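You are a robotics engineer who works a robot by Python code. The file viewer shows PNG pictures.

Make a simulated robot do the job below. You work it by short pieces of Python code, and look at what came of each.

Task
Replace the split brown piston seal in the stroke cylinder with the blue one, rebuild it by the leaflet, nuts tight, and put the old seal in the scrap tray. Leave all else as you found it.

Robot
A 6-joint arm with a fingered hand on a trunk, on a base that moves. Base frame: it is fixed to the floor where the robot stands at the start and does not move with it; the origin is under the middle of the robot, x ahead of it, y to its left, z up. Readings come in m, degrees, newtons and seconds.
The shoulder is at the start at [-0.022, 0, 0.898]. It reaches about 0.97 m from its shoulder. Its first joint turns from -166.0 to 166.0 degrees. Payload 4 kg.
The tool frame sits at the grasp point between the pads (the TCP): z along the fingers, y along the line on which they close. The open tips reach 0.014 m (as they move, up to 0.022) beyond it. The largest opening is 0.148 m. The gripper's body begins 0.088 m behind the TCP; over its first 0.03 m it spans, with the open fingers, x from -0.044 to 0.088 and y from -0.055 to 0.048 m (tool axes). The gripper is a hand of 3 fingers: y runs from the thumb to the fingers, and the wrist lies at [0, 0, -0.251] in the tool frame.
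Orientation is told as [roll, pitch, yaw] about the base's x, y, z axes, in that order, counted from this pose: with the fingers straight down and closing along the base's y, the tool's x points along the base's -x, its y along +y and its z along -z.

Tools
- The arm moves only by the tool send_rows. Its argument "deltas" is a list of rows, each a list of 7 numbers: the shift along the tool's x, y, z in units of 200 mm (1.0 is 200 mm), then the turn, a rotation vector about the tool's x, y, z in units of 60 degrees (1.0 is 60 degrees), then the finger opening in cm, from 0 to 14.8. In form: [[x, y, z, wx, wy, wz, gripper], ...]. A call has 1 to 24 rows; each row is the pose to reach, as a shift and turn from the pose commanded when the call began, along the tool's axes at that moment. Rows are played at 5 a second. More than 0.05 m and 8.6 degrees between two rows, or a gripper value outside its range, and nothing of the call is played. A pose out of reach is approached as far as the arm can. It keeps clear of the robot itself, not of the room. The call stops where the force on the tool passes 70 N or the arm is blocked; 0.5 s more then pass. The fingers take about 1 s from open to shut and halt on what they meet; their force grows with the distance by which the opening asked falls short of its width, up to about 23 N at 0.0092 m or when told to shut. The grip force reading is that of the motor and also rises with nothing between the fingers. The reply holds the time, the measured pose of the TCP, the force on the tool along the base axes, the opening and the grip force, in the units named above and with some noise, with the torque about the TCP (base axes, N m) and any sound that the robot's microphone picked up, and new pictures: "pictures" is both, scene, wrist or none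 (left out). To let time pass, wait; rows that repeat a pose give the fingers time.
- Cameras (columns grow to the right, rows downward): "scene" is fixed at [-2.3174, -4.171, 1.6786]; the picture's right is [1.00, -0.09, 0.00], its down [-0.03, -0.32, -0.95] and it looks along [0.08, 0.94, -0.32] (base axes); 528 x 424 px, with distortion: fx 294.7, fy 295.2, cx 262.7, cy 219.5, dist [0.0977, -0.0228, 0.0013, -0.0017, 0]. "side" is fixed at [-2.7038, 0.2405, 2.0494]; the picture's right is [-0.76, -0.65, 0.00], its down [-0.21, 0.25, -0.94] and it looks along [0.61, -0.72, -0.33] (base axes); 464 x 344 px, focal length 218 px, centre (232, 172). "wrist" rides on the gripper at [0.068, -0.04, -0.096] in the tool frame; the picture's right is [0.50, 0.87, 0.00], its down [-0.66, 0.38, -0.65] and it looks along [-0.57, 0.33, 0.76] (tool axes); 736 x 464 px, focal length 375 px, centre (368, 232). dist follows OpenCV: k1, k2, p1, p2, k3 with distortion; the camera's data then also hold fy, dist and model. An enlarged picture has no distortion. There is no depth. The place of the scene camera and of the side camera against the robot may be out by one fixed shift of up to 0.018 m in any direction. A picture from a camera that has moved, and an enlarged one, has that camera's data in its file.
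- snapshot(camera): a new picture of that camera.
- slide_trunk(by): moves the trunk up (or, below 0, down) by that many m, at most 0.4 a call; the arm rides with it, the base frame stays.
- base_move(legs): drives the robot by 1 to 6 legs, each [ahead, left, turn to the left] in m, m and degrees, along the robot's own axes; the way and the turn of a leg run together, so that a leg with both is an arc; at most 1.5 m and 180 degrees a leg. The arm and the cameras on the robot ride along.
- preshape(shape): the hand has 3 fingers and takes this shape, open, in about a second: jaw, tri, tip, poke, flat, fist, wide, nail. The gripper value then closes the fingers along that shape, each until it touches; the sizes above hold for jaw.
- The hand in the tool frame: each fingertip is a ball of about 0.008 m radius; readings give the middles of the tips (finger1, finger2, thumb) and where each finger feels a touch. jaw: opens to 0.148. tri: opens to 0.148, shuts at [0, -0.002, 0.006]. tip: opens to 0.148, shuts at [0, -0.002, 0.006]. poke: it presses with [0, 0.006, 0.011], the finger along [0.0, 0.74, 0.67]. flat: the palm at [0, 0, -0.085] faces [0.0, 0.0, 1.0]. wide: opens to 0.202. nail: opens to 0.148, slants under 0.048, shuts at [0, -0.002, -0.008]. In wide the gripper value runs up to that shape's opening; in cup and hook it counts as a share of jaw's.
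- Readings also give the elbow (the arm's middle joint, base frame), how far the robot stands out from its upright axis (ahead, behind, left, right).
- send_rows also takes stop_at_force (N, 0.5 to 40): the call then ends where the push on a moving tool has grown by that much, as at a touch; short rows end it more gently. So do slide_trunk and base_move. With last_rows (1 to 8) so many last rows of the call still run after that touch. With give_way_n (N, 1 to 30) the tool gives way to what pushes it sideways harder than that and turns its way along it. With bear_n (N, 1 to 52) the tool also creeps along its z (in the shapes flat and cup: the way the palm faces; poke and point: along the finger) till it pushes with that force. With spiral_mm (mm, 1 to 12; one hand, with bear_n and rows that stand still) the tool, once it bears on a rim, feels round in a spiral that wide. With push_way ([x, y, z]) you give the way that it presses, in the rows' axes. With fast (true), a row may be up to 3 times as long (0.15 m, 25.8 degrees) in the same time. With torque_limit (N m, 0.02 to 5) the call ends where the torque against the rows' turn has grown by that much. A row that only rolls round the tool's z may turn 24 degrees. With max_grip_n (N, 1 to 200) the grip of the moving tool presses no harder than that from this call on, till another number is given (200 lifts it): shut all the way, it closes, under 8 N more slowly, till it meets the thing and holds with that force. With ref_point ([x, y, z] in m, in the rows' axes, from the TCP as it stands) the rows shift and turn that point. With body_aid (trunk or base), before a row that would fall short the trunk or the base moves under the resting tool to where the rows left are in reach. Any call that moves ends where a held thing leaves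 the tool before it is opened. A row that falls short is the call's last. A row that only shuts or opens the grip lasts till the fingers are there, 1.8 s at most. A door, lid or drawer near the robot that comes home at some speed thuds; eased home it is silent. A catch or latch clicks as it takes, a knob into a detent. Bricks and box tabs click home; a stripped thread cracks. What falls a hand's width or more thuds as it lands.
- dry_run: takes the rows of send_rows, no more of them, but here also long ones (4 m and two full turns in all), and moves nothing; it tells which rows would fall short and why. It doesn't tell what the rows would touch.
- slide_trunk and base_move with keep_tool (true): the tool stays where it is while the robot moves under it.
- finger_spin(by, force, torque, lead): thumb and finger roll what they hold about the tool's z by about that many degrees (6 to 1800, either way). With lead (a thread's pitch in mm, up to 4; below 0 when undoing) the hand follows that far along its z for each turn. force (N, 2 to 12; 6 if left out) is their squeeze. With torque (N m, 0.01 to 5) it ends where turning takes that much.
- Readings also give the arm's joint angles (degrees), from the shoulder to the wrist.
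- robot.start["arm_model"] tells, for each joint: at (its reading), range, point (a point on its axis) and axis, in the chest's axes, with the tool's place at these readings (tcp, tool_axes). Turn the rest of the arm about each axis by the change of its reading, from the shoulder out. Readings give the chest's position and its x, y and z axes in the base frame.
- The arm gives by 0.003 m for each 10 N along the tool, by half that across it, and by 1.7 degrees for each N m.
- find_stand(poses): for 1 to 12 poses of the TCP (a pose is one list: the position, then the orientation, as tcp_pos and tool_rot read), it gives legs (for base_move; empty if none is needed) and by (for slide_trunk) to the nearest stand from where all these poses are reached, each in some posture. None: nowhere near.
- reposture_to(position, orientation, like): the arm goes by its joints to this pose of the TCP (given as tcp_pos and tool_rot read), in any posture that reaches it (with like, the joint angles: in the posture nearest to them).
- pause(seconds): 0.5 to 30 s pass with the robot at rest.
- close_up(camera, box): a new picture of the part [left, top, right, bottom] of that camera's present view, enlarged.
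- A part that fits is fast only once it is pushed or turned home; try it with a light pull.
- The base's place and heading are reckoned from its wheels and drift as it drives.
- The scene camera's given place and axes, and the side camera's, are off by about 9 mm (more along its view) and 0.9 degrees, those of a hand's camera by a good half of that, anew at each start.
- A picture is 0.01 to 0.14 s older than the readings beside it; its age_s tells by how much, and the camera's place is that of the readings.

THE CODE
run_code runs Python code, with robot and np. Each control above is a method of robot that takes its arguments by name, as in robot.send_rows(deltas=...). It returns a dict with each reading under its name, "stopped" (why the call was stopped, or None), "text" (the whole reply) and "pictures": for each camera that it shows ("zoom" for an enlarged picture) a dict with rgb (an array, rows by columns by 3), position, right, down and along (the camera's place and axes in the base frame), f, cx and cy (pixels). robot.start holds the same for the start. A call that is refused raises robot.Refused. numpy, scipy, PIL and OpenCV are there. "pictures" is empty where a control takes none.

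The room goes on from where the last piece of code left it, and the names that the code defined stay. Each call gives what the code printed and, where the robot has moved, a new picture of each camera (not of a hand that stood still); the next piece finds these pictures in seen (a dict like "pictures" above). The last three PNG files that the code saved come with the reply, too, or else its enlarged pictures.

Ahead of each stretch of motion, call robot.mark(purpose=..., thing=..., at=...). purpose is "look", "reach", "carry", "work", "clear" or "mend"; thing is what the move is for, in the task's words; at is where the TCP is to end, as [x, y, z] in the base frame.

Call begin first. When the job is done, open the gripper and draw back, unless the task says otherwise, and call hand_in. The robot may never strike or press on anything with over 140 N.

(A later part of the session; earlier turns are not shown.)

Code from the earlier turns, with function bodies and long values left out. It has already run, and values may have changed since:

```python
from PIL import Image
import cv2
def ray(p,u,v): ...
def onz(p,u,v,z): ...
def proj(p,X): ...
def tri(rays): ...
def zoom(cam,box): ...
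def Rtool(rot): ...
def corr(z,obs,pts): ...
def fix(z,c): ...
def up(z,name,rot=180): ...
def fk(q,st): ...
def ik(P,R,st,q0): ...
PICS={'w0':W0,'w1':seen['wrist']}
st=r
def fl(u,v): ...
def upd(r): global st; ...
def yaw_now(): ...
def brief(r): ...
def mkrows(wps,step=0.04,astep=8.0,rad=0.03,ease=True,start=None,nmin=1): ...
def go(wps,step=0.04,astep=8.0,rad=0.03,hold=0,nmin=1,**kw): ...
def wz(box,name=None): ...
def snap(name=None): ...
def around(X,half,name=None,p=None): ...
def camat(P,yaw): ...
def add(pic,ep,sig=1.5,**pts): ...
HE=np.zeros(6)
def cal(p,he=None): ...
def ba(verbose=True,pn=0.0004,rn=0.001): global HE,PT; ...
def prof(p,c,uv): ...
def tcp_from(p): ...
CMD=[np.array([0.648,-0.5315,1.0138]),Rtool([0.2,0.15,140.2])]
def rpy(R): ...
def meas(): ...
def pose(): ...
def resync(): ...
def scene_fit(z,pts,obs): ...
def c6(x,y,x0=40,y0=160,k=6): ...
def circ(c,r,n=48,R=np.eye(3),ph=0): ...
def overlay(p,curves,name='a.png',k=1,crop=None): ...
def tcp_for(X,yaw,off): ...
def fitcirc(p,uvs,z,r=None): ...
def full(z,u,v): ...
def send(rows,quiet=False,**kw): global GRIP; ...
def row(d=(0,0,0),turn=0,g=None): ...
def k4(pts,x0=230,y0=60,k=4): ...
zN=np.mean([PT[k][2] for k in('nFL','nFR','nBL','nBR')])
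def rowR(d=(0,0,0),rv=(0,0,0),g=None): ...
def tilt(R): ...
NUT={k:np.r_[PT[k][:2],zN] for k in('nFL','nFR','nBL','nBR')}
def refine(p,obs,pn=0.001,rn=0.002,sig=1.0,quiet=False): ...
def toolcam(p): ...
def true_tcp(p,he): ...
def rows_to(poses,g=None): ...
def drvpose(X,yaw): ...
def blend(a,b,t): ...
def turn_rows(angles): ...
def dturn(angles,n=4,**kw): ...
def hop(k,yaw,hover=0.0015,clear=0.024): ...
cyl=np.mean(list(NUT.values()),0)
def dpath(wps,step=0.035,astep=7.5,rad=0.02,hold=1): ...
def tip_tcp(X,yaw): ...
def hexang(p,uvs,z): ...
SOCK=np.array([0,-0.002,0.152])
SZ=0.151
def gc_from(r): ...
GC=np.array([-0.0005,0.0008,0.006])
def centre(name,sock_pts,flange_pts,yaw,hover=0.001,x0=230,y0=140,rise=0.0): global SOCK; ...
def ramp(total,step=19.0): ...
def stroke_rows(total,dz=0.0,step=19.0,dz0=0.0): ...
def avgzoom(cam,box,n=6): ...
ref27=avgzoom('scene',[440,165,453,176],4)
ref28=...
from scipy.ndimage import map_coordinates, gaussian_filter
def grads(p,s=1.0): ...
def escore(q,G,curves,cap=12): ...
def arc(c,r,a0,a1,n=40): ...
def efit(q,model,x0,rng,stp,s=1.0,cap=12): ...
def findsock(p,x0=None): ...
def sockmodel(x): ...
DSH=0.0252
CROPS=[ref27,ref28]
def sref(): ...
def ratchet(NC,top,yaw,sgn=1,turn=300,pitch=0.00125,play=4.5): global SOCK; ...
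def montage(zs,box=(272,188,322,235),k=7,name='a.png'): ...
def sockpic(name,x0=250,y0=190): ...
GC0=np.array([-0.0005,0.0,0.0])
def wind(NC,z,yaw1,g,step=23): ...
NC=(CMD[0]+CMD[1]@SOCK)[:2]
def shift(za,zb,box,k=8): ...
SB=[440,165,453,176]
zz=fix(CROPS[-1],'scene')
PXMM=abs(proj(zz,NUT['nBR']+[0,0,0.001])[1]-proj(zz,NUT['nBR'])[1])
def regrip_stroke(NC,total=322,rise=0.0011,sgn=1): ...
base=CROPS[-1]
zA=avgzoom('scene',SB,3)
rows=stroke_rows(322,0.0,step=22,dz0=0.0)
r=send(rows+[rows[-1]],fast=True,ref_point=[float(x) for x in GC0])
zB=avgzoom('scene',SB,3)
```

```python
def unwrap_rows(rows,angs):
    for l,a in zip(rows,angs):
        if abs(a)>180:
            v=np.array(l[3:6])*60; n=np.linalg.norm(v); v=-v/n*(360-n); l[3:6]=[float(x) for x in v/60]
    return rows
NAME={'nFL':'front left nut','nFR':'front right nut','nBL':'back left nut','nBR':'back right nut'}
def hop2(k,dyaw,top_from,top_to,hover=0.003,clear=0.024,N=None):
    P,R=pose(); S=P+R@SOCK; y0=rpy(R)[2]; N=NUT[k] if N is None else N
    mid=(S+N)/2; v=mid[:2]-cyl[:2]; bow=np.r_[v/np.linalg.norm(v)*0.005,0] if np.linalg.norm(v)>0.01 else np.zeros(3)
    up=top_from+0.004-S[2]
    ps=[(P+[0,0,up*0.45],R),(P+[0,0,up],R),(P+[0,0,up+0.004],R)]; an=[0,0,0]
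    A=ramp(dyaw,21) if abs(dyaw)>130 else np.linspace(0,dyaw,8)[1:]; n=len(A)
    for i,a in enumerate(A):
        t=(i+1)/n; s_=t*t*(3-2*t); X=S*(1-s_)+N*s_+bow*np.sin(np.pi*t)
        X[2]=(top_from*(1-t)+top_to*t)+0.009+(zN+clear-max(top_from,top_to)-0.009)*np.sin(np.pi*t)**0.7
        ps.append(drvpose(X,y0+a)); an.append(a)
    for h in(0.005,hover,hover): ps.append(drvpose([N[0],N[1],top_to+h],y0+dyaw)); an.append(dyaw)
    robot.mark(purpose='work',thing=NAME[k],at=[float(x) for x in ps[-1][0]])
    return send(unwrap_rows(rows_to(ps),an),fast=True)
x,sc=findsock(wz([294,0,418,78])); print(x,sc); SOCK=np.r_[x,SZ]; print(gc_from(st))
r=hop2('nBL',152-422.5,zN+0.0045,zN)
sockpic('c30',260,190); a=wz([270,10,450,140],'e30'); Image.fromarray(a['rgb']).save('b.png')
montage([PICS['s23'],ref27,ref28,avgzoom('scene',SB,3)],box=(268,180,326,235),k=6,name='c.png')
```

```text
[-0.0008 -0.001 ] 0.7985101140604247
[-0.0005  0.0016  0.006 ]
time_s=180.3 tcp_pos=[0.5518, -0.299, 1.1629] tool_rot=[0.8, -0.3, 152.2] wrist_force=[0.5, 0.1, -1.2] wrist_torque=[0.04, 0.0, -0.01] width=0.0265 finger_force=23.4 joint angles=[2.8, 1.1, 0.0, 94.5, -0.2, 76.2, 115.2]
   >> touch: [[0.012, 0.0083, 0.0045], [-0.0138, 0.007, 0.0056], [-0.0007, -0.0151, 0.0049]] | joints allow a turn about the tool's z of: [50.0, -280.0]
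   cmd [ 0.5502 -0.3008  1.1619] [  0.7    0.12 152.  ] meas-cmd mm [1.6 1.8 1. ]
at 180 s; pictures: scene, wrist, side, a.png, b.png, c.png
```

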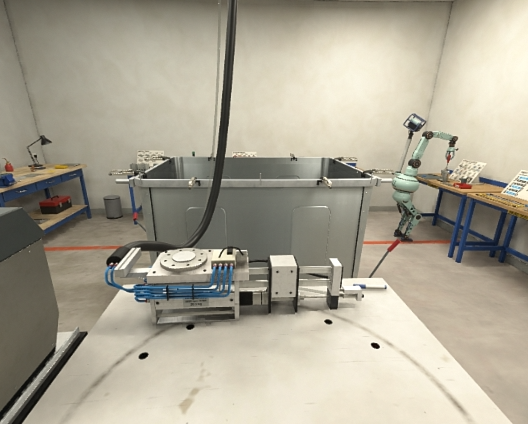

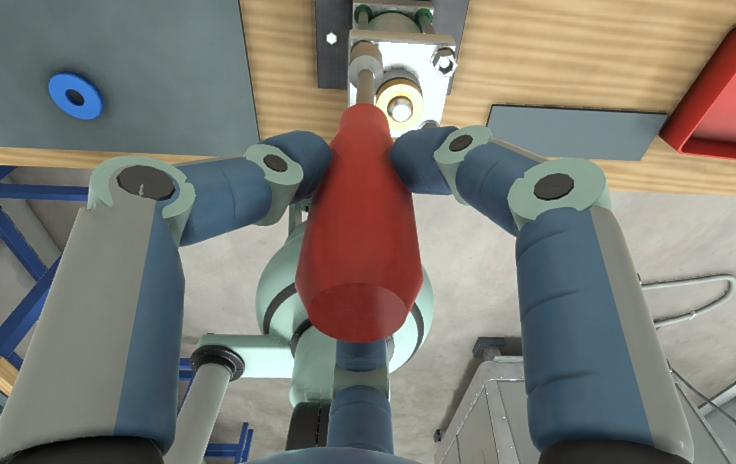

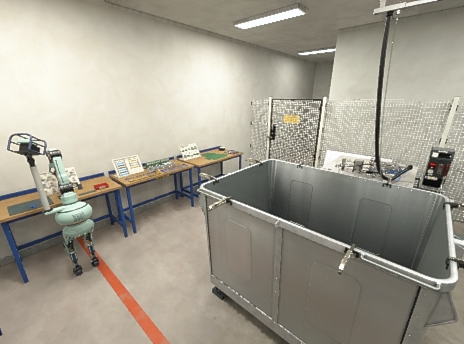

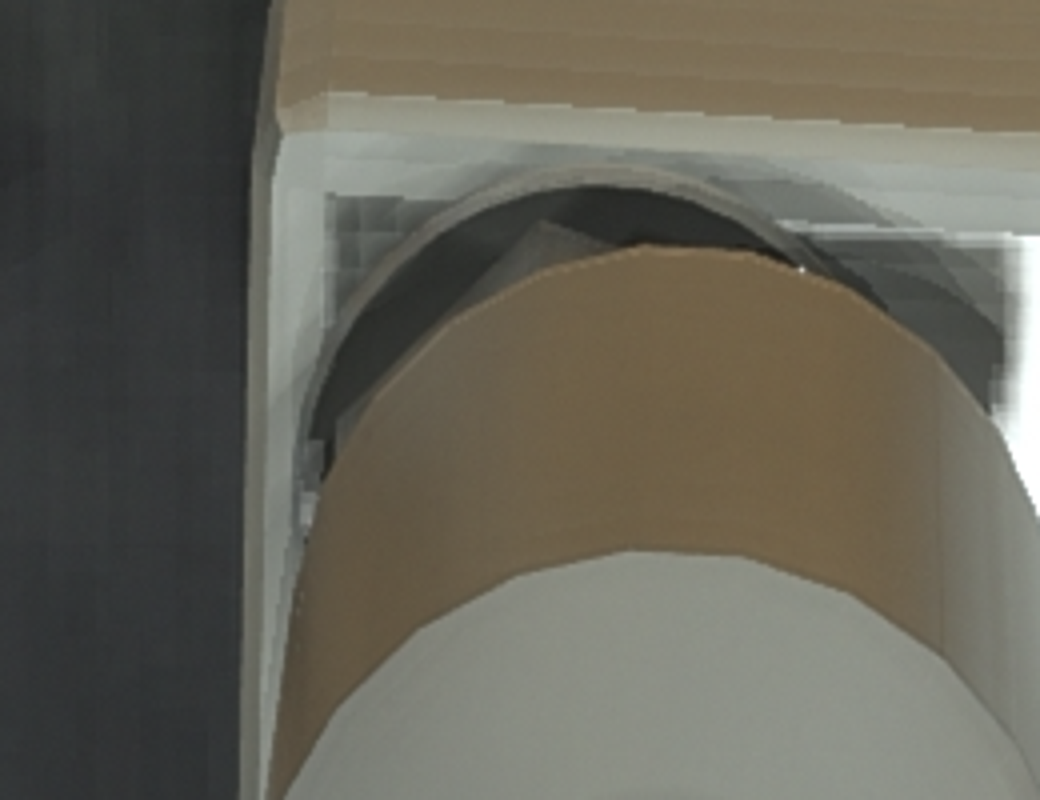

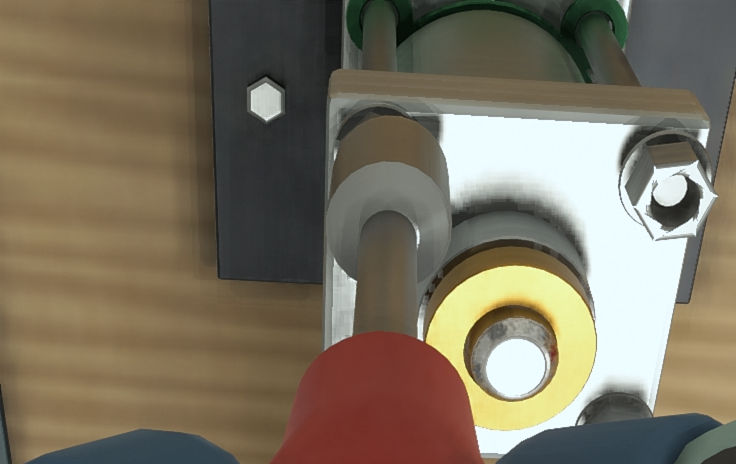

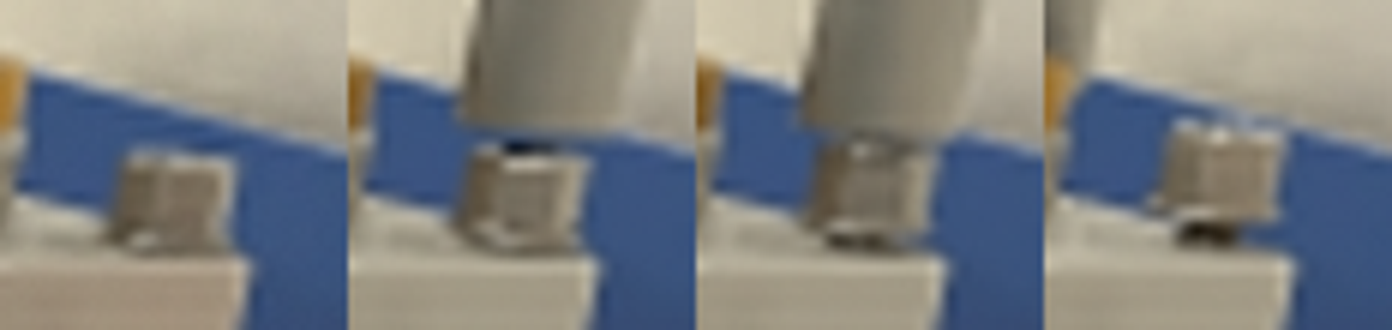

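```python
print('BR angle',hexang(PICS['e30'],[(655,171),(695,162),(717,196),(695,236),(656,240),(634,205)],zN+0.0045))
def seat(name,flange_pts,yaw,x0,y0,rise=0.0,wig=(0,0,1,2,3,4,5,6,7,7,7),n=3):
    global SOCK,NC
    p=PICS[name]; x,sc=findsock(p); SOCK=np.r_[x,SZ]
    Pt,Rt=true_tcp(p,HE); f=fitcirc(cal(p),k4(flange_pts,x0,y0),zN-0.011+rise,0.0085); off=(Pt+Rt@SOCK)[:2]-f[0]
    NC=(CMD[0]+CMD[1]@SOCK)[:2]-off; print('SOCK',SOCK,round(sc,2),'flange',f,'off',off*1000,'NC',NC)
    T=drvpose([*NC,zN+rise+0.0008],yaw)
    send(rows_to([blend(pose(),T,t) for t in(0.6,1,1)]),quiet=True); z0=CMD[0][2]
    r=dturn(list(wig),n=n); s_=z0-r['tcp_pos'][2]; print('sank',s_); return s_>0.006
ok=seat('c30',[(300,450),(320,355),(365,275),(430,212),(515,173),(610,163),(700,182),(775,228)],151,260,190,rise=0.0002)
```

```text
BR angle (array([ 0.5478, -0.3528,  1.0124]), 0.0071, -20.3)
SOCK [-0.0001 -0.0001  0.151 ] 0.8 flange (array([ 0.5496, -0.3007]), 0.00017659552817236336) off [-0.3148 -1.8296] NC [ 0.5499 -0.3006]
time_s=183.6 tcp_pos=[0.5512, -0.2984, 1.1559] tool_rot=[0.8, -0.3, 158.0] wrist_force=[-0.8, 0.0, -0.5] wrist_torque=[0.06, 0.04, 0.0] width=0.0265 finger_force=22.9 joint angles=[2.6, 1.4, 0.0, 95.2, -0.2, 75.2, 109.6]
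   >> mean force: [-0.23, 0.28, -1.5] | touch: [[0.0132, 0.0065, 0.0054], [-0.0138, 0.0069, 0.0053], [-0.0003, -0.0154, 0.0042]] | joints allow a turn about the tool's z of: [60.0, -280.0]
   cmd [ 0.5507 -0.3     1.1556] [  0.37  -0.15 158.  ] meas-cmd mm [0.5 1.6 0.3]
sank 0.0039810581938106715
at 184 s; pictures: scene, wrist, side
```

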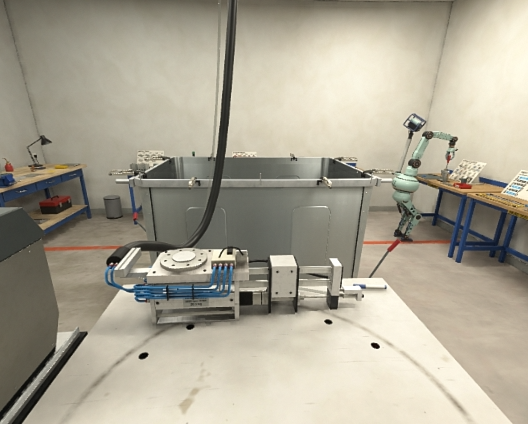

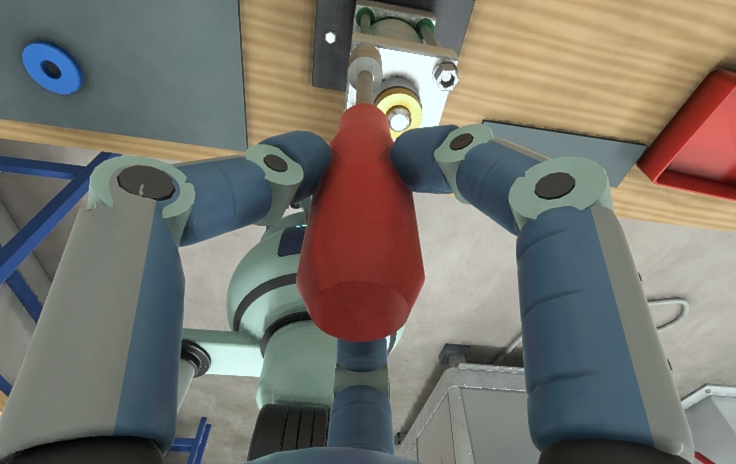

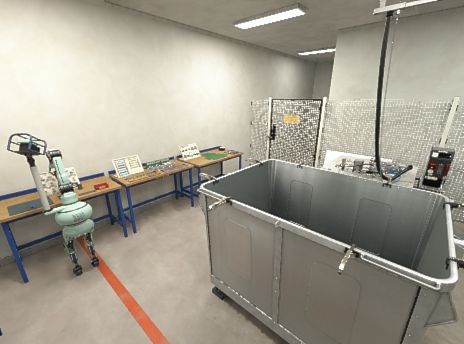

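```python
r=dturn([0]*6,n=4)
def topmodel(x):
    S=np.array([x[0],x[1],x[2]]); return [arc(S,0.0119,0,360,120)]
def findtop(show=False):
    p=wz([285,255,440,353]); tc=toolcam(p); best=None
    for z in(-0.044,-0.041,-0.038,-0.035):
        # start on the ray through the red top's far edge
        rgb=p['rgb'].astype(int); m=(rgb[...,0]>rgb[...,1]*1.5+10)&(rgb[...,0]>rgb[...,2]*1.4+5)
        ys,xs=np.nonzero(m); yb=ys.max(); xb=xs[ys>yb-6].mean()
        E=onz(tc,xb,yb,z); d=E[:2]-tc['position'][:2]; d/=np.linalg.norm(d); c=E[:2]-d*0.0119
        x,sc=efit(tc,topmodel,[*c,z],0.0006,0.0003,cap=4)
        if best is None or sc>best[1]: best=(x,sc)
    if show: overlay(tc,topmodel(best[0]))
    return best
def first_stroke(total):
    rows=stroke_rows(total,0.001,step=22,dz0=0.001)
    r=send(rows+[rows[-1]],fast=True,ref_point=sref(),quiet=True); print('end',r['wrist_force'],r['wrist_torque'],r['stopped'])
def open_wind(NC,z,total):
    send([row(g=3.8)],quiet=True); rows=wind(NC,z,total,3.8); send(rows+[rows[-1]],fast=True,quiet=True)
def close_stroke(total,rise=0.0009,dz0=0.0):
    r=send([row(g=1.0)],quiet=True); f0=r['wrist_force']
    rows=stroke_rows(total,rise,step=22,dz0=dz0)
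    r=send(rows+[rows[-1]],fast=True,ref_point=[float(x) for x in GC0],quiet=True)
    print('t',r['time_s'],'closed',f0,'end',r['wrist_force'],r['wrist_torque'],r['width'],r['stopped'])
first_stroke(432-158)
open_wind(NC,1.150,-328)
x,sc=findtop(True); print('top',x,sc,'height',CMD[0][2]-x[2]); HT=[CMD[0][2]-x[2]]
```

```text
time_s=185.1 tcp_pos=[0.5507, -0.2991, 1.1473] tool_rot=[0.8, -0.3, 158.0] wrist_force=[0.5, -1.1, 3.7] wrist_torque=[0.0, 0.02, 0.02] width=0.0265 finger_force=22.8 joint angles=[2.6, 1.5, 0.0, 96.1, -0.2, 74.1, 109.6]
   >> mean force: [-0.28, 0.15, -0.42] | touch: [[0.0131, 0.008, 0.0054], [-0.0146, 0.0069, 0.0049], [-0.0003, -0.0141, 0.0055]] | joints allow a turn about the tool's z of: [60.0, -280.0]
   cmd [ 0.5507 -0.3     1.1457] [  0.37  -0.15 158.  ] meas-cmd mm [0.  0.9 1.6]
end [-0.3, 0.1, 0.0] [0.0, -0.02, -0.04] None
top [-0.0008  0.0009 -0.0393] 0.8955053166911168 height 1.1892884296138797
at 193 s; pictures: scene, wrist, side, a.png
```

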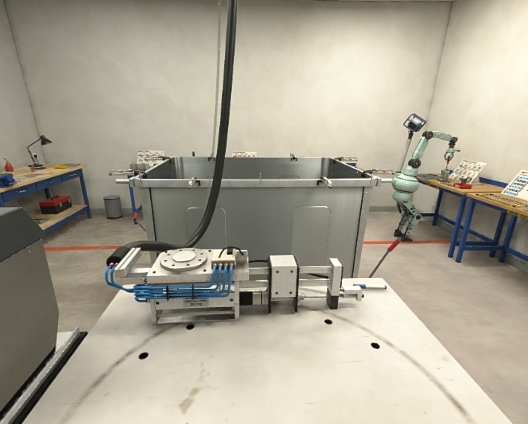

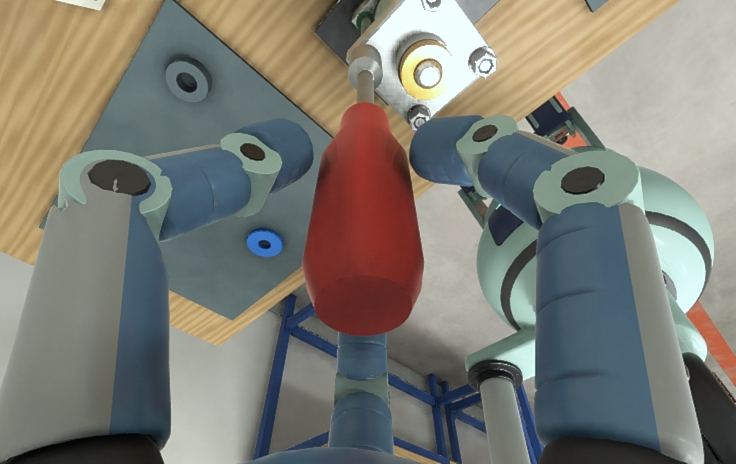

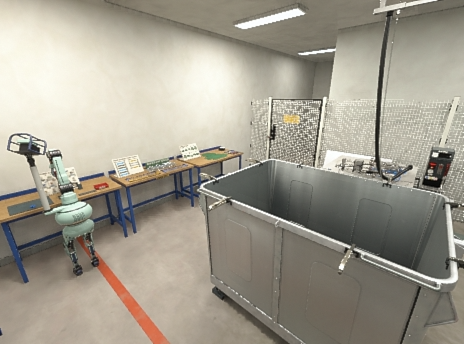

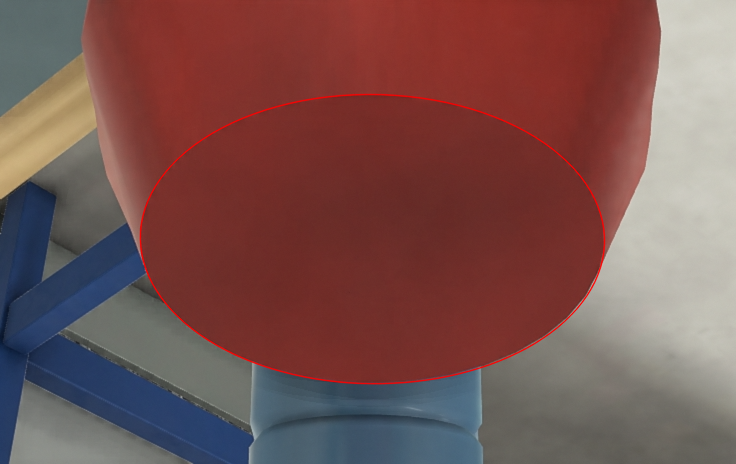

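```python
for i in range(4):
    close_stroke(328)
    open_wind(NC,CMD[0][2],-328)
    x,sc=findtop(); HT.append(CMD[0][2]-x[2]); print('  top',x,round(sc,2),'rise mm',round((HT[-1]-HT[-2])*1000,2))
    if HT[-1]-HT[-2]<0.0004: break
```

```text
t 197.6 closed [0.6, -1.1, 0.5] end [-0.1, -0.2, 0.0] [-0.02, 0.1, 0.02] 0.0291 None
  top [-0.001   0.0008 -0.0399] 0.86 rise mm 1.5
t 207.2 closed [-0.4, -0.5, 0.7] end [-0.6, 0.7, -0.3] [-0.01, -0.02, 0.01] 0.0258 None
  top [-0.001  0.002 -0.04 ] 0.86 rise mm 1.0
t 216.6 closed [-0.8, 1.0, -0.4] end [0.2, -0.6, 0.7] [0.04, 0.02, -0.02] 0.0301 None
  top [-0.0012  0.0008 -0.04  ] 0.84 rise mm 0.96
t 225.8 closed [-0.4, -0.2, 0.0] end [-0.4, -0.4, -0.2] [-0.01, 0.0, -0.01] 0.0283 None
  top [-0.0011  0.0006 -0.0397] 0.88 rise mm 0.54
at 231 s; pictures: scene, wrist, side, 280_zoom.png, 285_zoom.png, 290_zoom.png
```

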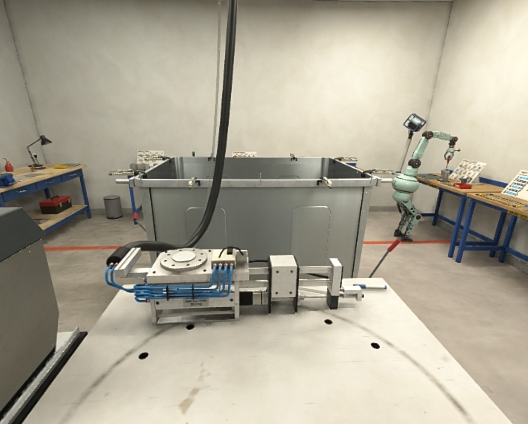

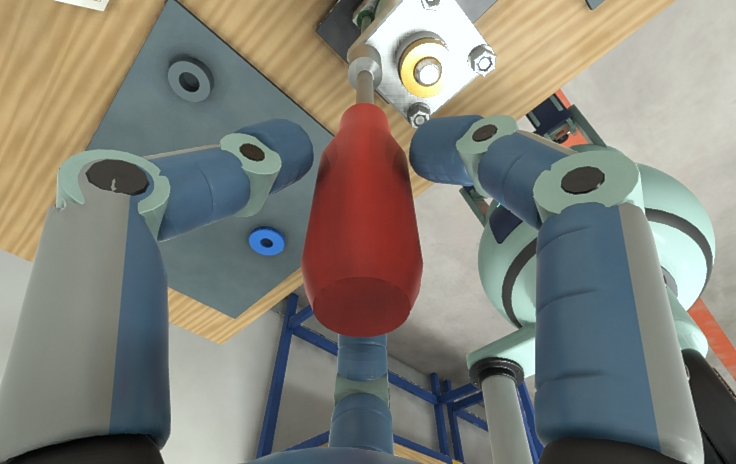

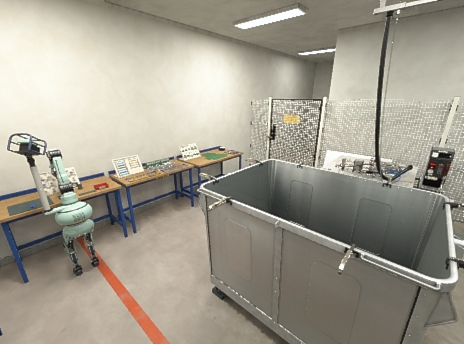

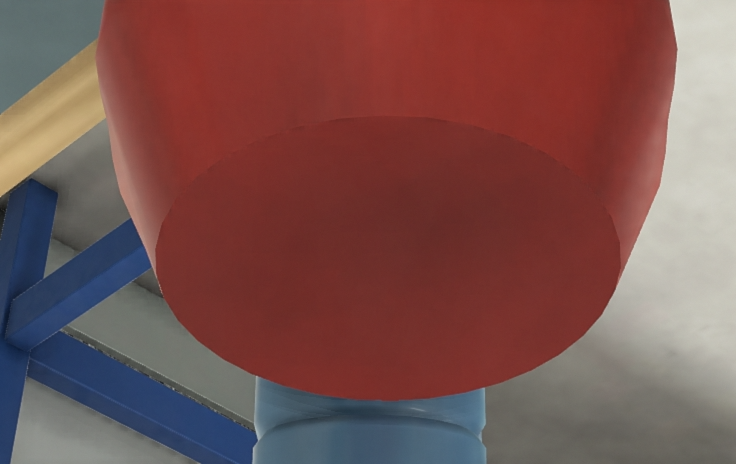

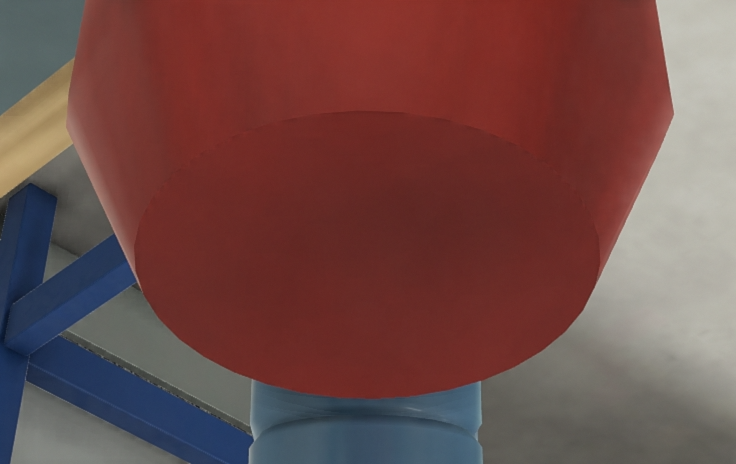

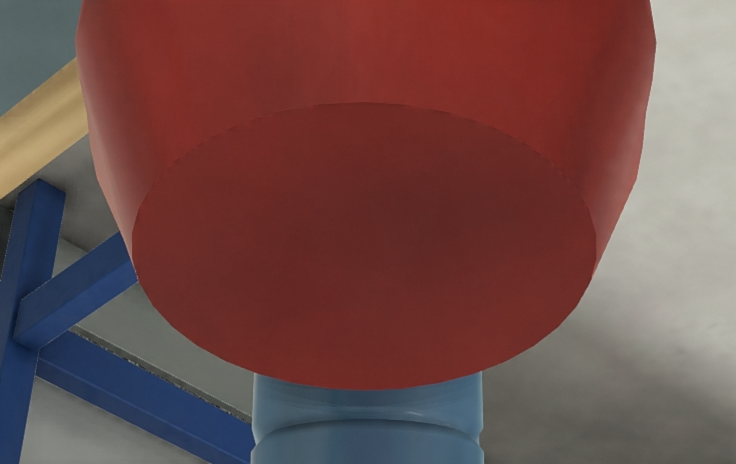

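```python
def phase(p,x=None):
    if x is None: x,_=findsock(p)
    tc=toolcam(p); S=np.array([x[0],x[1],SZ]); U=S-(S-GC)/np.linalg.norm(S-GC)*DSH
    G=grads(p,0.8); A=np.linspace(-30-67.5,-30+67.5,271); rr=np.linspace(0.0098,0.0107,46); out=[]
    for a in np.radians(A):
        uv=proj(tc,U+rr[:,None]*[np.cos(a),np.sin(a),0]); n=uv[-1]-uv[0]; n/=np.linalg.norm(n)
        g=np.sqrt(sum((map_coordinates(G[0][k],uv[:,::-1].T,order=1)*n[0]+map_coordinates(G[1][k],uv[:,::-1].T,order=1)*n[1])**2 for k in range(3)))
        w=np.maximum(g-0.6*g.max(),0); out.append((w*rr).sum()/w.sum())
    out=np.array(out); out-=np.polyval(np.polyfit(A,out,4),A); out=np.clip(out,-1e-4,1e-4)
    c=(out*np.exp(1j*24*np.radians(A))).mean()
    return round(float(np.degrees(np.angle(c))/24%15),1),round(float(abs(c)*1e6))
for k in('c25','c26','c27','c28','c29','c30'): print(k,phase(PICS[k]))
r=send([row(g=1.0)],quiet=True)
p=wz([294,0,418,78]); x,sc=findsock(p); SOCK=np.r_[x,SZ]; print(SOCK,sc,phase(p,x),gc_from(r))
```

```text
c25 (1.1, 16)
c26 (0.9, 18)
c27 (1.0, 16)
c28 (0.7, 17)
c29 (0.8, 16)
c30 (10.1, 13)
[-0.0011 -0.0003  0.151 ] 0.6376466042154212 (2.5, 18) [-0.0008  0.0019  0.006 ]
at 232 s; pictures: scene, wrist, side, 293_zoom.png
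```

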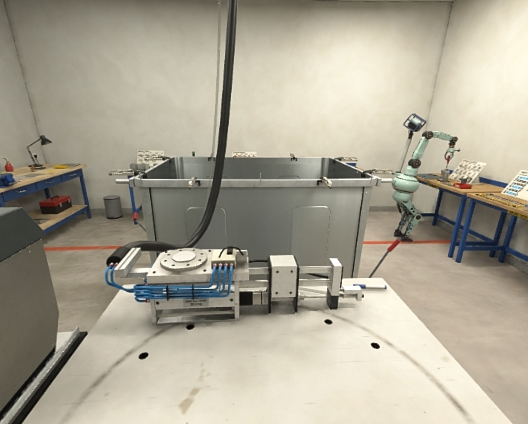

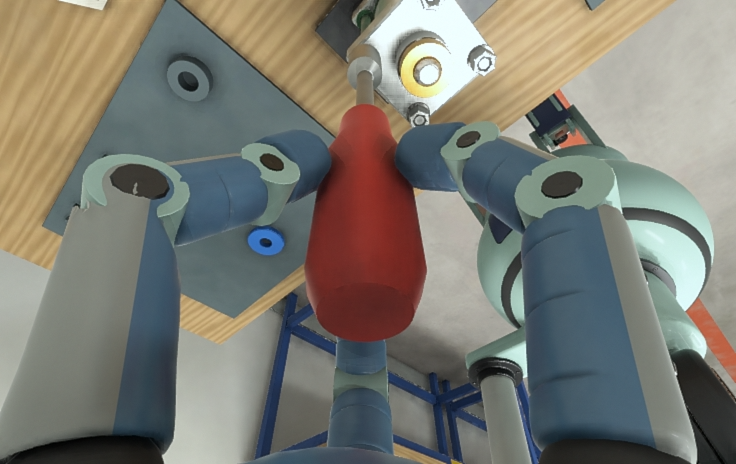

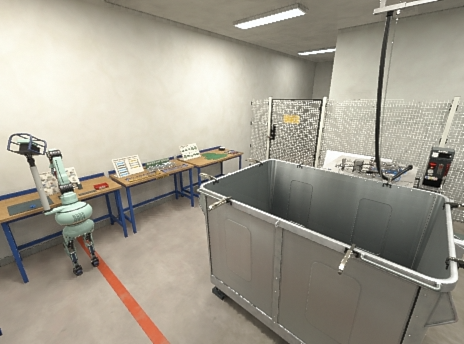

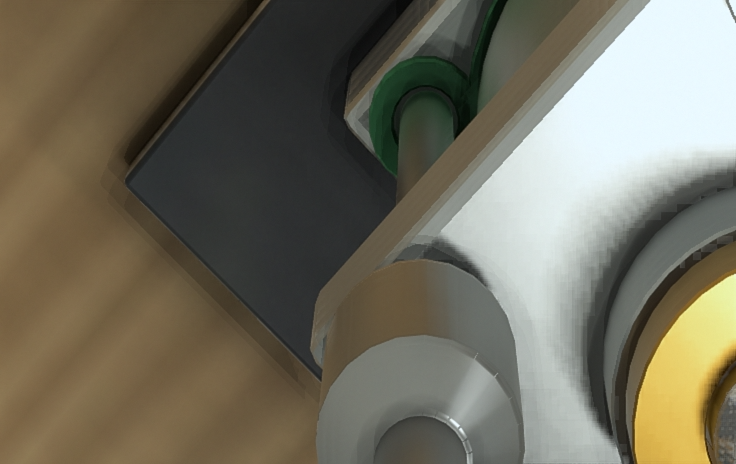

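```python
GC=np.array([-0.0007,0.0013,0.006])
r=hop2('nFL',140.5-104,zN+0.005,zN,N=NUT['nFL']+[0.0005,0.0005,0])
sockpic('c31',270,190)
```

```text
time_s=234.7 tcp_pos=[0.4988, -0.2988, 1.1629] tool_rot=[0.6, -0.2, 140.3] wrist_force=[-0.3, 0.7, -1.2] wrist_torque=[0.01, -0.01, -0.02] width=0.0299 finger_force=22.7 joint angles=[2.9, -6.8, 0.0, 103.9, -0.1, 74.6, 127.0]
   >> touch: [[0.014, 0.0114, 0.0047], [-0.0158, 0.0089, 0.0044], [0.0013, -0.0151, 0.0053]] | joints allow a turn about the tool's z of: [40.0, -300.0]
   cmd [ 0.499  -0.2988  1.1619] [  0.65   0.18 140.5 ] meas-cmd mm [-0.2  0.   1. ]
at 235 s; pictures: scene, wrist, side, a.png
```

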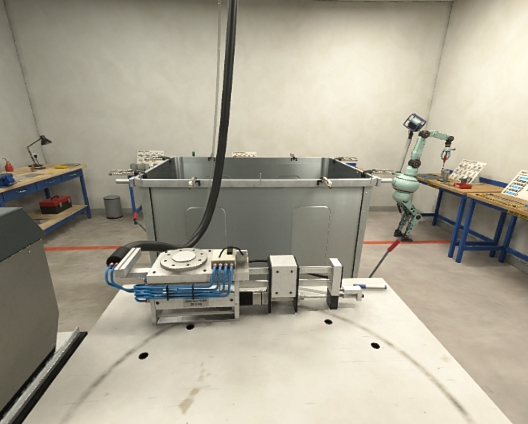

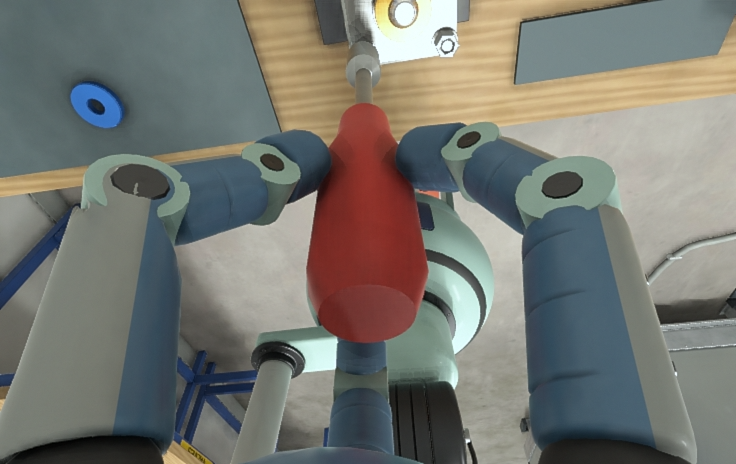

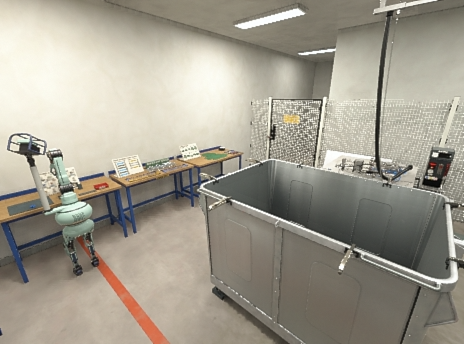

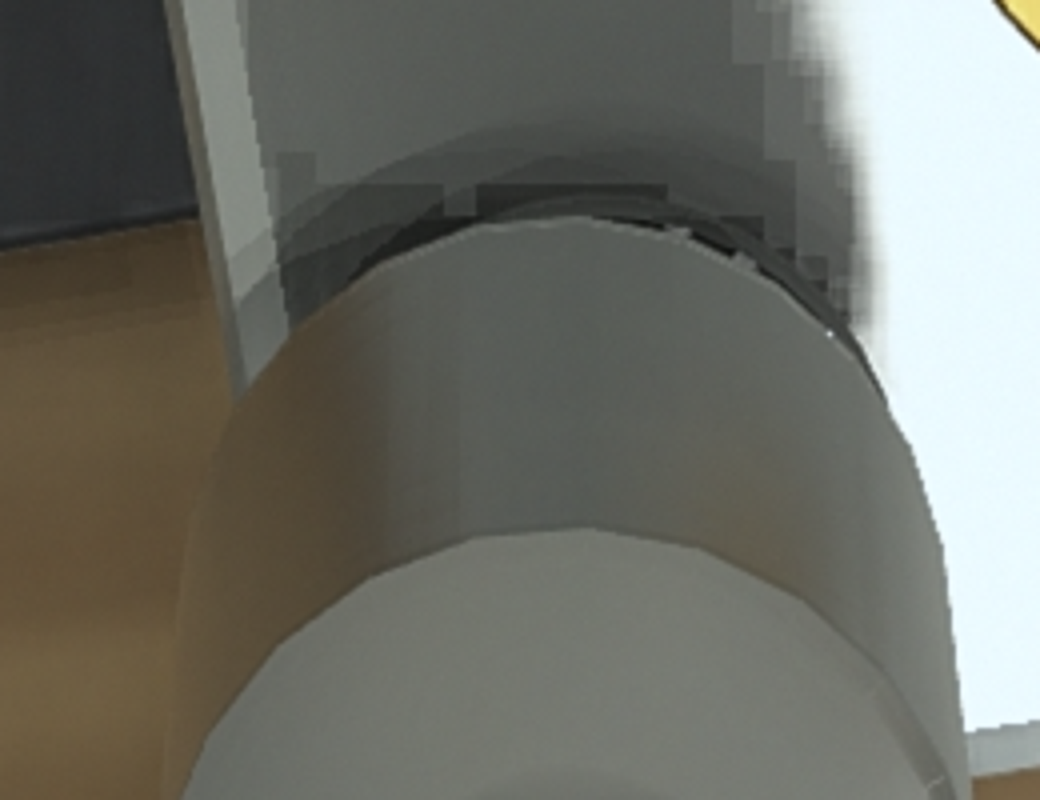

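```python
ok=seat('c31',[(495,215),(545,198),(600,193),(670,203),(740,235),(810,290),(860,350)],140.5,270,190,rise=0.0003,wig=(0,0,1,2,3,4,5,6,7,7,7,7,7,7),n=4)
def run_off(y_now,ymax,ymin,done=84,need=1500):
    global HT
    t=ymax-y_now; first_stroke(t); done+=t-2; HT=[]; z=CMD[0][2]+0.001
    while done<need:
        t=min(ymax-ymin,need-done+2); open_wind(NC,z,-(ymax-ymin))
        x,sc=findtop(); HT.append(CMD[0][2]-x[2]); print('  turned',round(done),'height',round(HT[-1],4),round(sc,2))
        close_stroke(t,rise=0.00125*t/360); z=CMD[0][2]; done+=t-2
    return ymin+t
if ok: yend=run_off(147.5,433,101); print(yend,rpy(CMD[1]))
```

```text
SOCK [-0.0004 -0.0019  0.151 ] 0.74 flange (array([ 0.4962, -0.2993]), 5.69292235202707e-05) off [1.9202 0.5675] NC [ 0.4972 -0.2992]
time_s=238.5 tcp_pos=[0.4989, -0.2979, 1.1498] tool_rot=[1.4, -0.3, 147.4] wrist_force=[0.0, -0.5, 1.9] wrist_torque=[0.0, 0.01, 0.0] width=0.03 finger_force=22.9 joint angles=[2.5, -6.1, 0.0, 105.5, -0.7, 72.7, 120.5]
   >> mean force: [0.17, 0.08, -0.88] | touch: [[0.0149, 0.0109, 0.0055], [-0.0154, 0.0088, 0.0051], [0.001, -0.0153, 0.0058]] | joints allow a turn about the tool's z of: [50.0, -290.0]
   cmd [ 0.4986 -0.2984  1.1488] [  1.28  -0.11 147.5 ] meas-cmd mm [0.3 0.5 1. ]
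sank 0.01018877082202918
end [0.0, -1.0, -0.1] [-0.07, -0.09, 0.01] None
  turned 368 height 1.1918 0.84
t 251.5 closed [-0.2, -1.4, -0.2] end [1.0, 0.5, -0.5] [0.01, 0.0, 0.01] 0.0249 None
  turned 698 height 1.1929 0.87
t 260.9 closed [0.1, 0.1, -0.3] end [0.6, -0.3, -1.8] [0.0, 0.01, -0.01] 0.0295 None
  turned 1028 height 1.1938 0.83
t 270.8 closed [-1.2, -1.0, -0.4] end [0.2, -0.6, 0.3] [-0.03, 0.02, -0.02] 0.0255 None
  turned 1358 height 1.1955 0.86
t 278.4 closed [-0.6, -0.7, -0.4] end [0.8, 0.3, -0.6] [-0.04, 0.03, 0.01] 0.0276 None
245.5 [   0.        0.     -114.5012]
at 278 s; pictures: scene, wrist, side, 308_zoom.png, 313_zoom.png, 318_zoom.png
```

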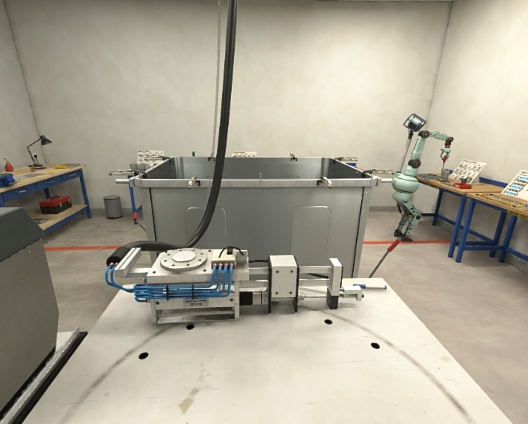

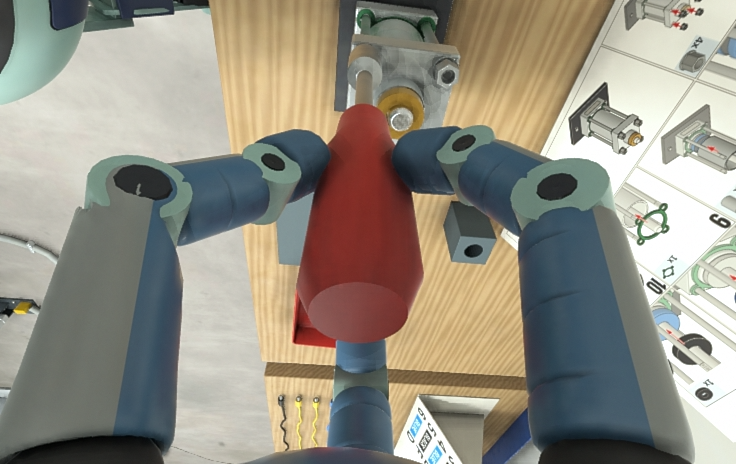

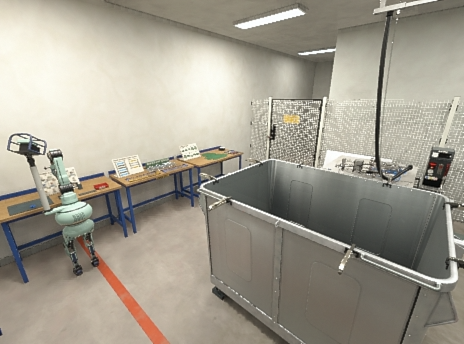

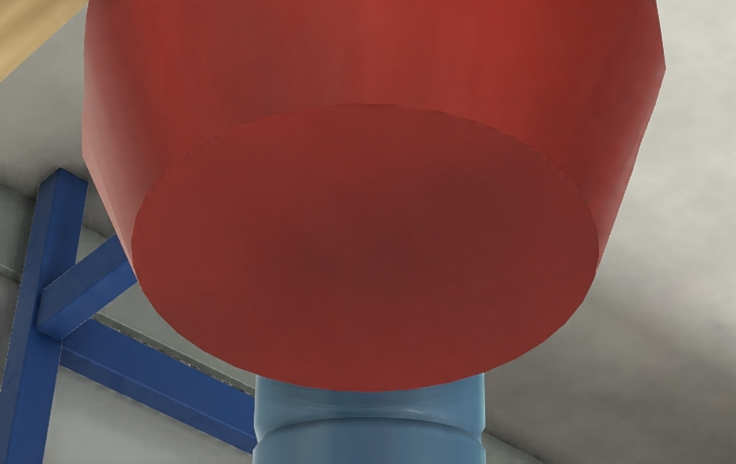

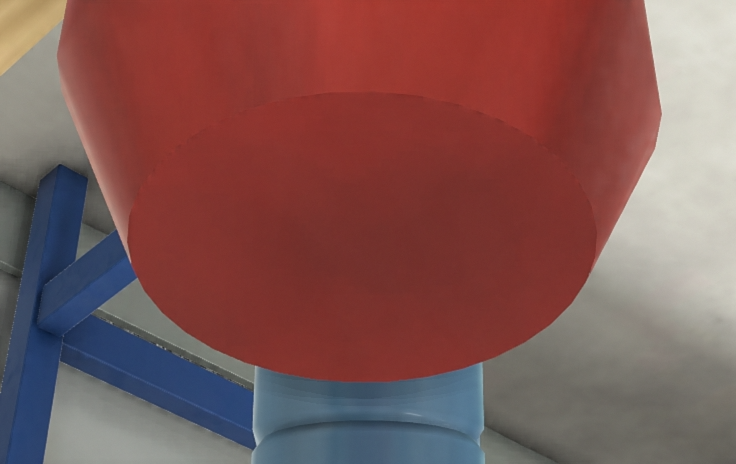

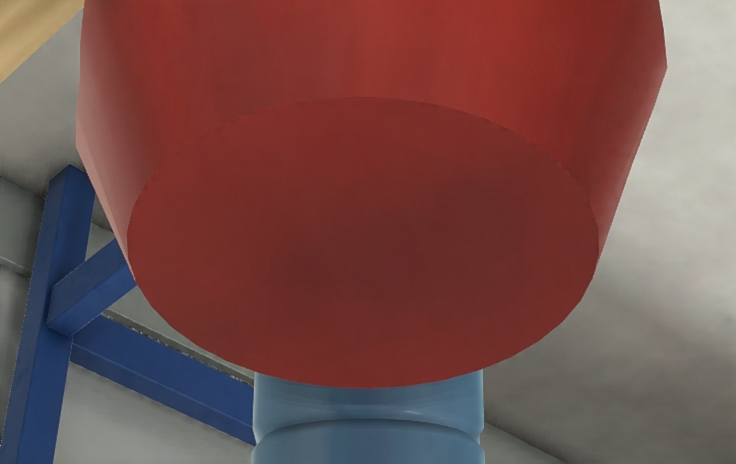

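```python
def nopics(): Image.new('RGB',(8,8)).save('a.png')
rows=stroke_rows(60,0.0002,step=22); r=send(rows+[rows[-1]],fast=True,ref_point=[float(x) for x in GC0],quiet=True)
p=wz([294,0,418,78]); x,sc=findsock(p); SOCK=np.r_[x,SZ]; ph=phase(p,x); print(SOCK,sc,ph,gc_from(r))
def m_from(ph,guess): return guess+((ph-1.5-guess+7.5)%15-7.5)
m=m_from(ph[0],53); print('m',m)
Y=22.9+m+60-3.5
r=hop2('nFR',Y-305.5,zN+0.005,zN,N=NUT['nFR']+[0.0003,0.0003,0])
sockpic('c32',270,190)
```

```text
[-0.0016 -0.0003  0.151 ] 0.5075259452946493 (13.9, 7) [-0.0004  0.0005  0.006 ]
m 57.4
time_s=282.7 tcp_pos=[0.4972, -0.3519, 1.1622] tool_rot=[1.1, 0.4, 136.8] wrist_force=[-0.1, -0.2, -2.3] wrist_torque=[0.02, -0.04, -0.02] width=0.0278 finger_force=22.7 joint angles=[11.2, -6.0, 0.0, 103.5, 0.6, 74.1, 122.1]
   >> touch: [[0.0128, 0.008, 0.0049], [-0.0139, 0.0071, 0.0055], [0.0008, -0.0149, 0.0043]] | joints allow a turn about the tool's z of: [50.0, -290.0]
   cmd [ 0.4977 -0.3511  1.1619] [  0.63   0.36 136.8 ] meas-cmd mm [-0.5 -0.8  0.3]
at 283 s; pictures: scene, wrist, side, a.png
```

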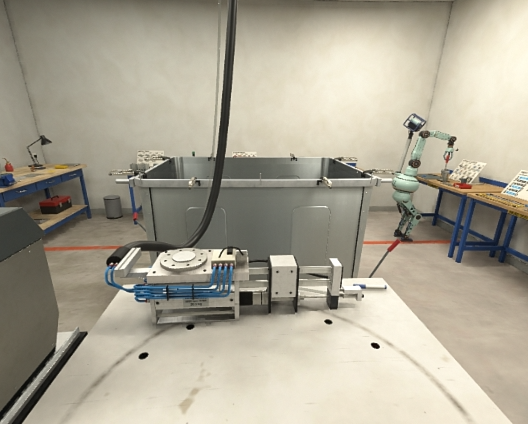

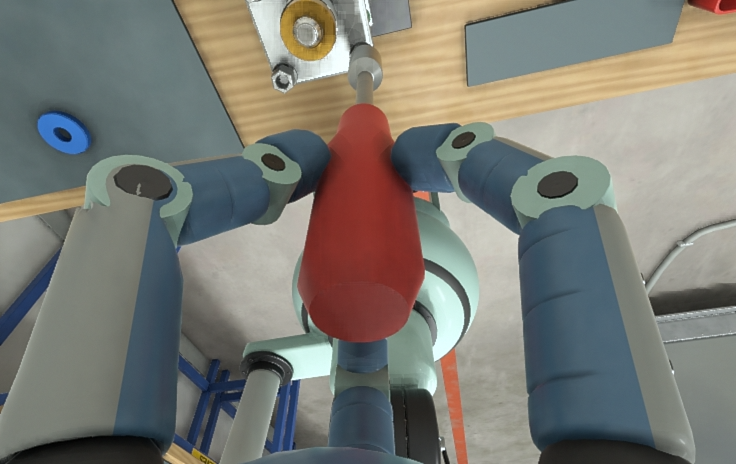

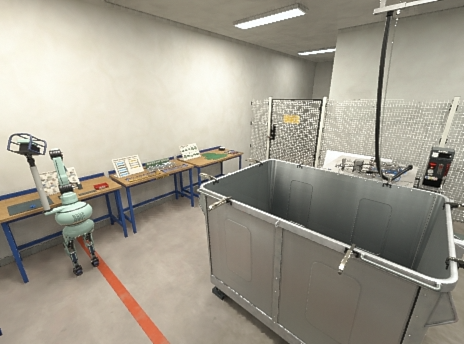

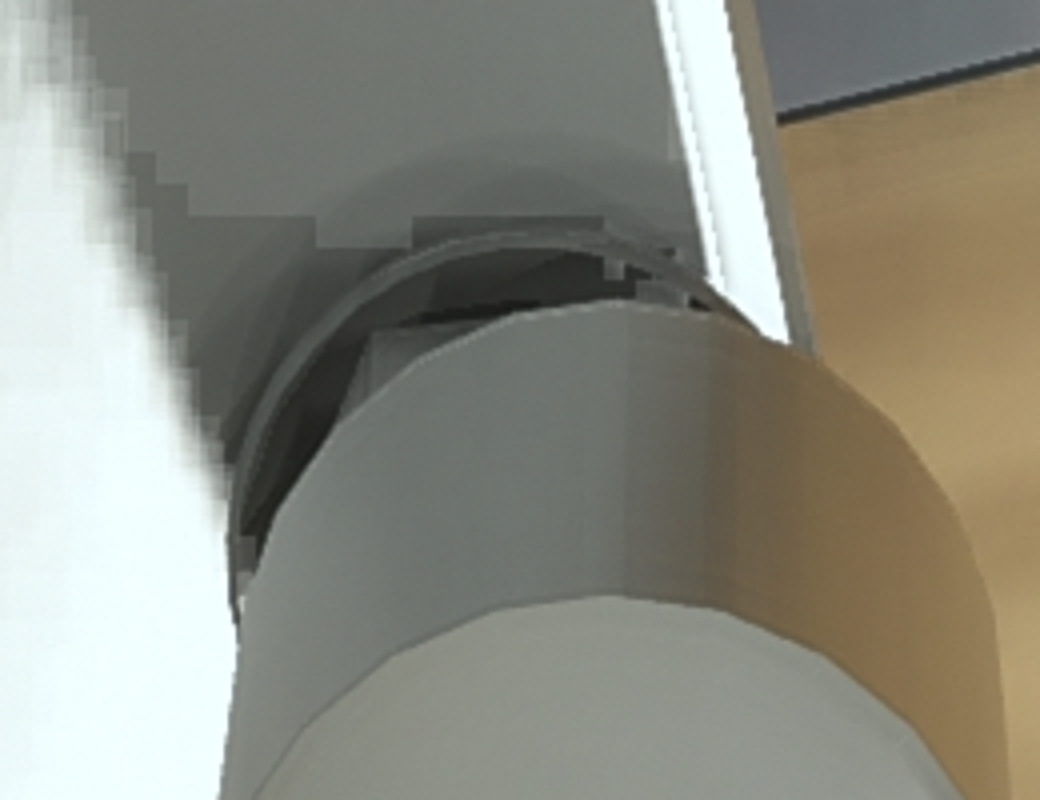

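```python
ph=phase(PICS['c32']); m=m_from(ph[0],55); Y=22.9+m+60-3.5; print(ph,m,Y)
ok=seat('c32',[(228,540),(240,450),(285,362),(350,295),(430,247),(530,228),(620,240),(700,280),(760,335)],Y,270,190,rise=0.0003,wig=(0,0,1,2,3,4,5,6,7,7,7,7,7,7),n=4)
if ok: yend=run_off(Y+7,423,92,need=1560); print(yend,rpy(CMD[1]))
nopics()
```

```text
(0.1, 15) 58.6 138.0
SOCK [-0.0015  0.      0.151 ] 0.76 flange (array([ 0.4948, -0.3514]), 5.519083504328809e-05) off [-0.4656 -1.8429] NC [ 0.4967 -0.3501]
time_s=286.5 tcp_pos=[0.4972, -0.3486, 1.1594] tool_rot=[0.7, 0.3, 145.0] wrist_force=[-0.6, 1.0, 1.5] wrist_torque=[-0.03, 0.05, 0.0] width=0.0278 finger_force=22.7 joint angles=[11.2, -6.1, 0.0, 104.1, 1.0, 73.4, 113.9]
   >> mean force: [-0.1, 0.22, 2.48] | touch: [[0.0133, 0.009, 0.0047], [-0.0136, 0.0075, 0.0048], [0.0005, -0.0153, 0.0045]] | joints allow a turn about the tool's z of: [50.0, -280.0]
   cmd [ 0.498  -0.3494  1.1585] [  0.5   0.3 145. ] meas-cmd mm [-0.8  0.8  0.9]
sank 0.0005837590650099589
at 287 s; pictures: scene, wrist, side, a.png
```

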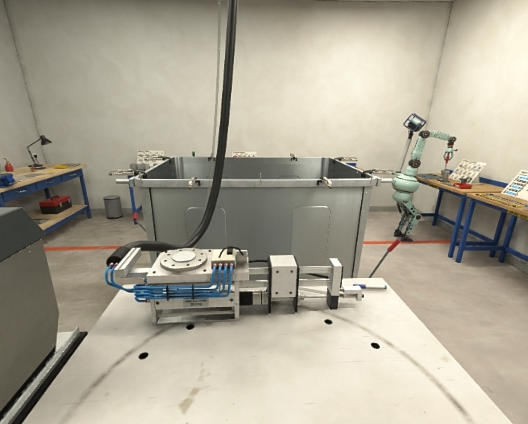

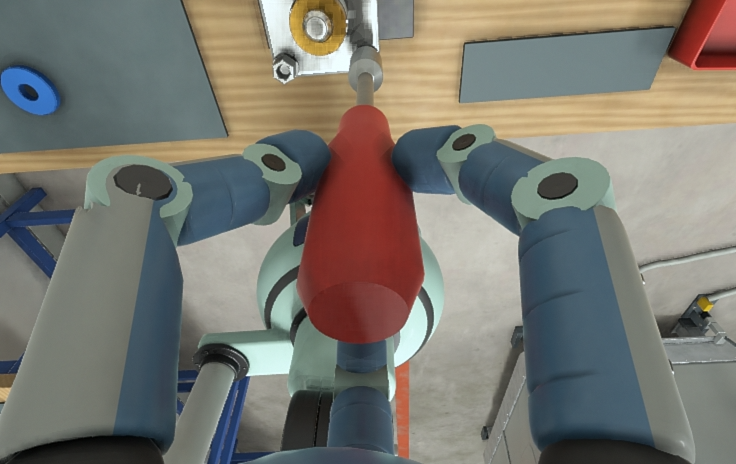

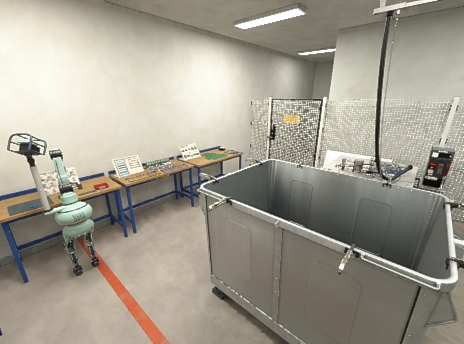

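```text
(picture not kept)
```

```python
sockpic('c33',290,200); a=wz([240,20,364,98],'e33'); Image.fromarray(a['rgb']).save('b.png'); print(findsock(PICS['c33']),phase(PICS['c33']))
```

```text
(array([-0.0021,  0.0007]), np.float64(0.7350553561390368)) (1.7, 16)
at 287 s; pictures: a.png, b.png
```

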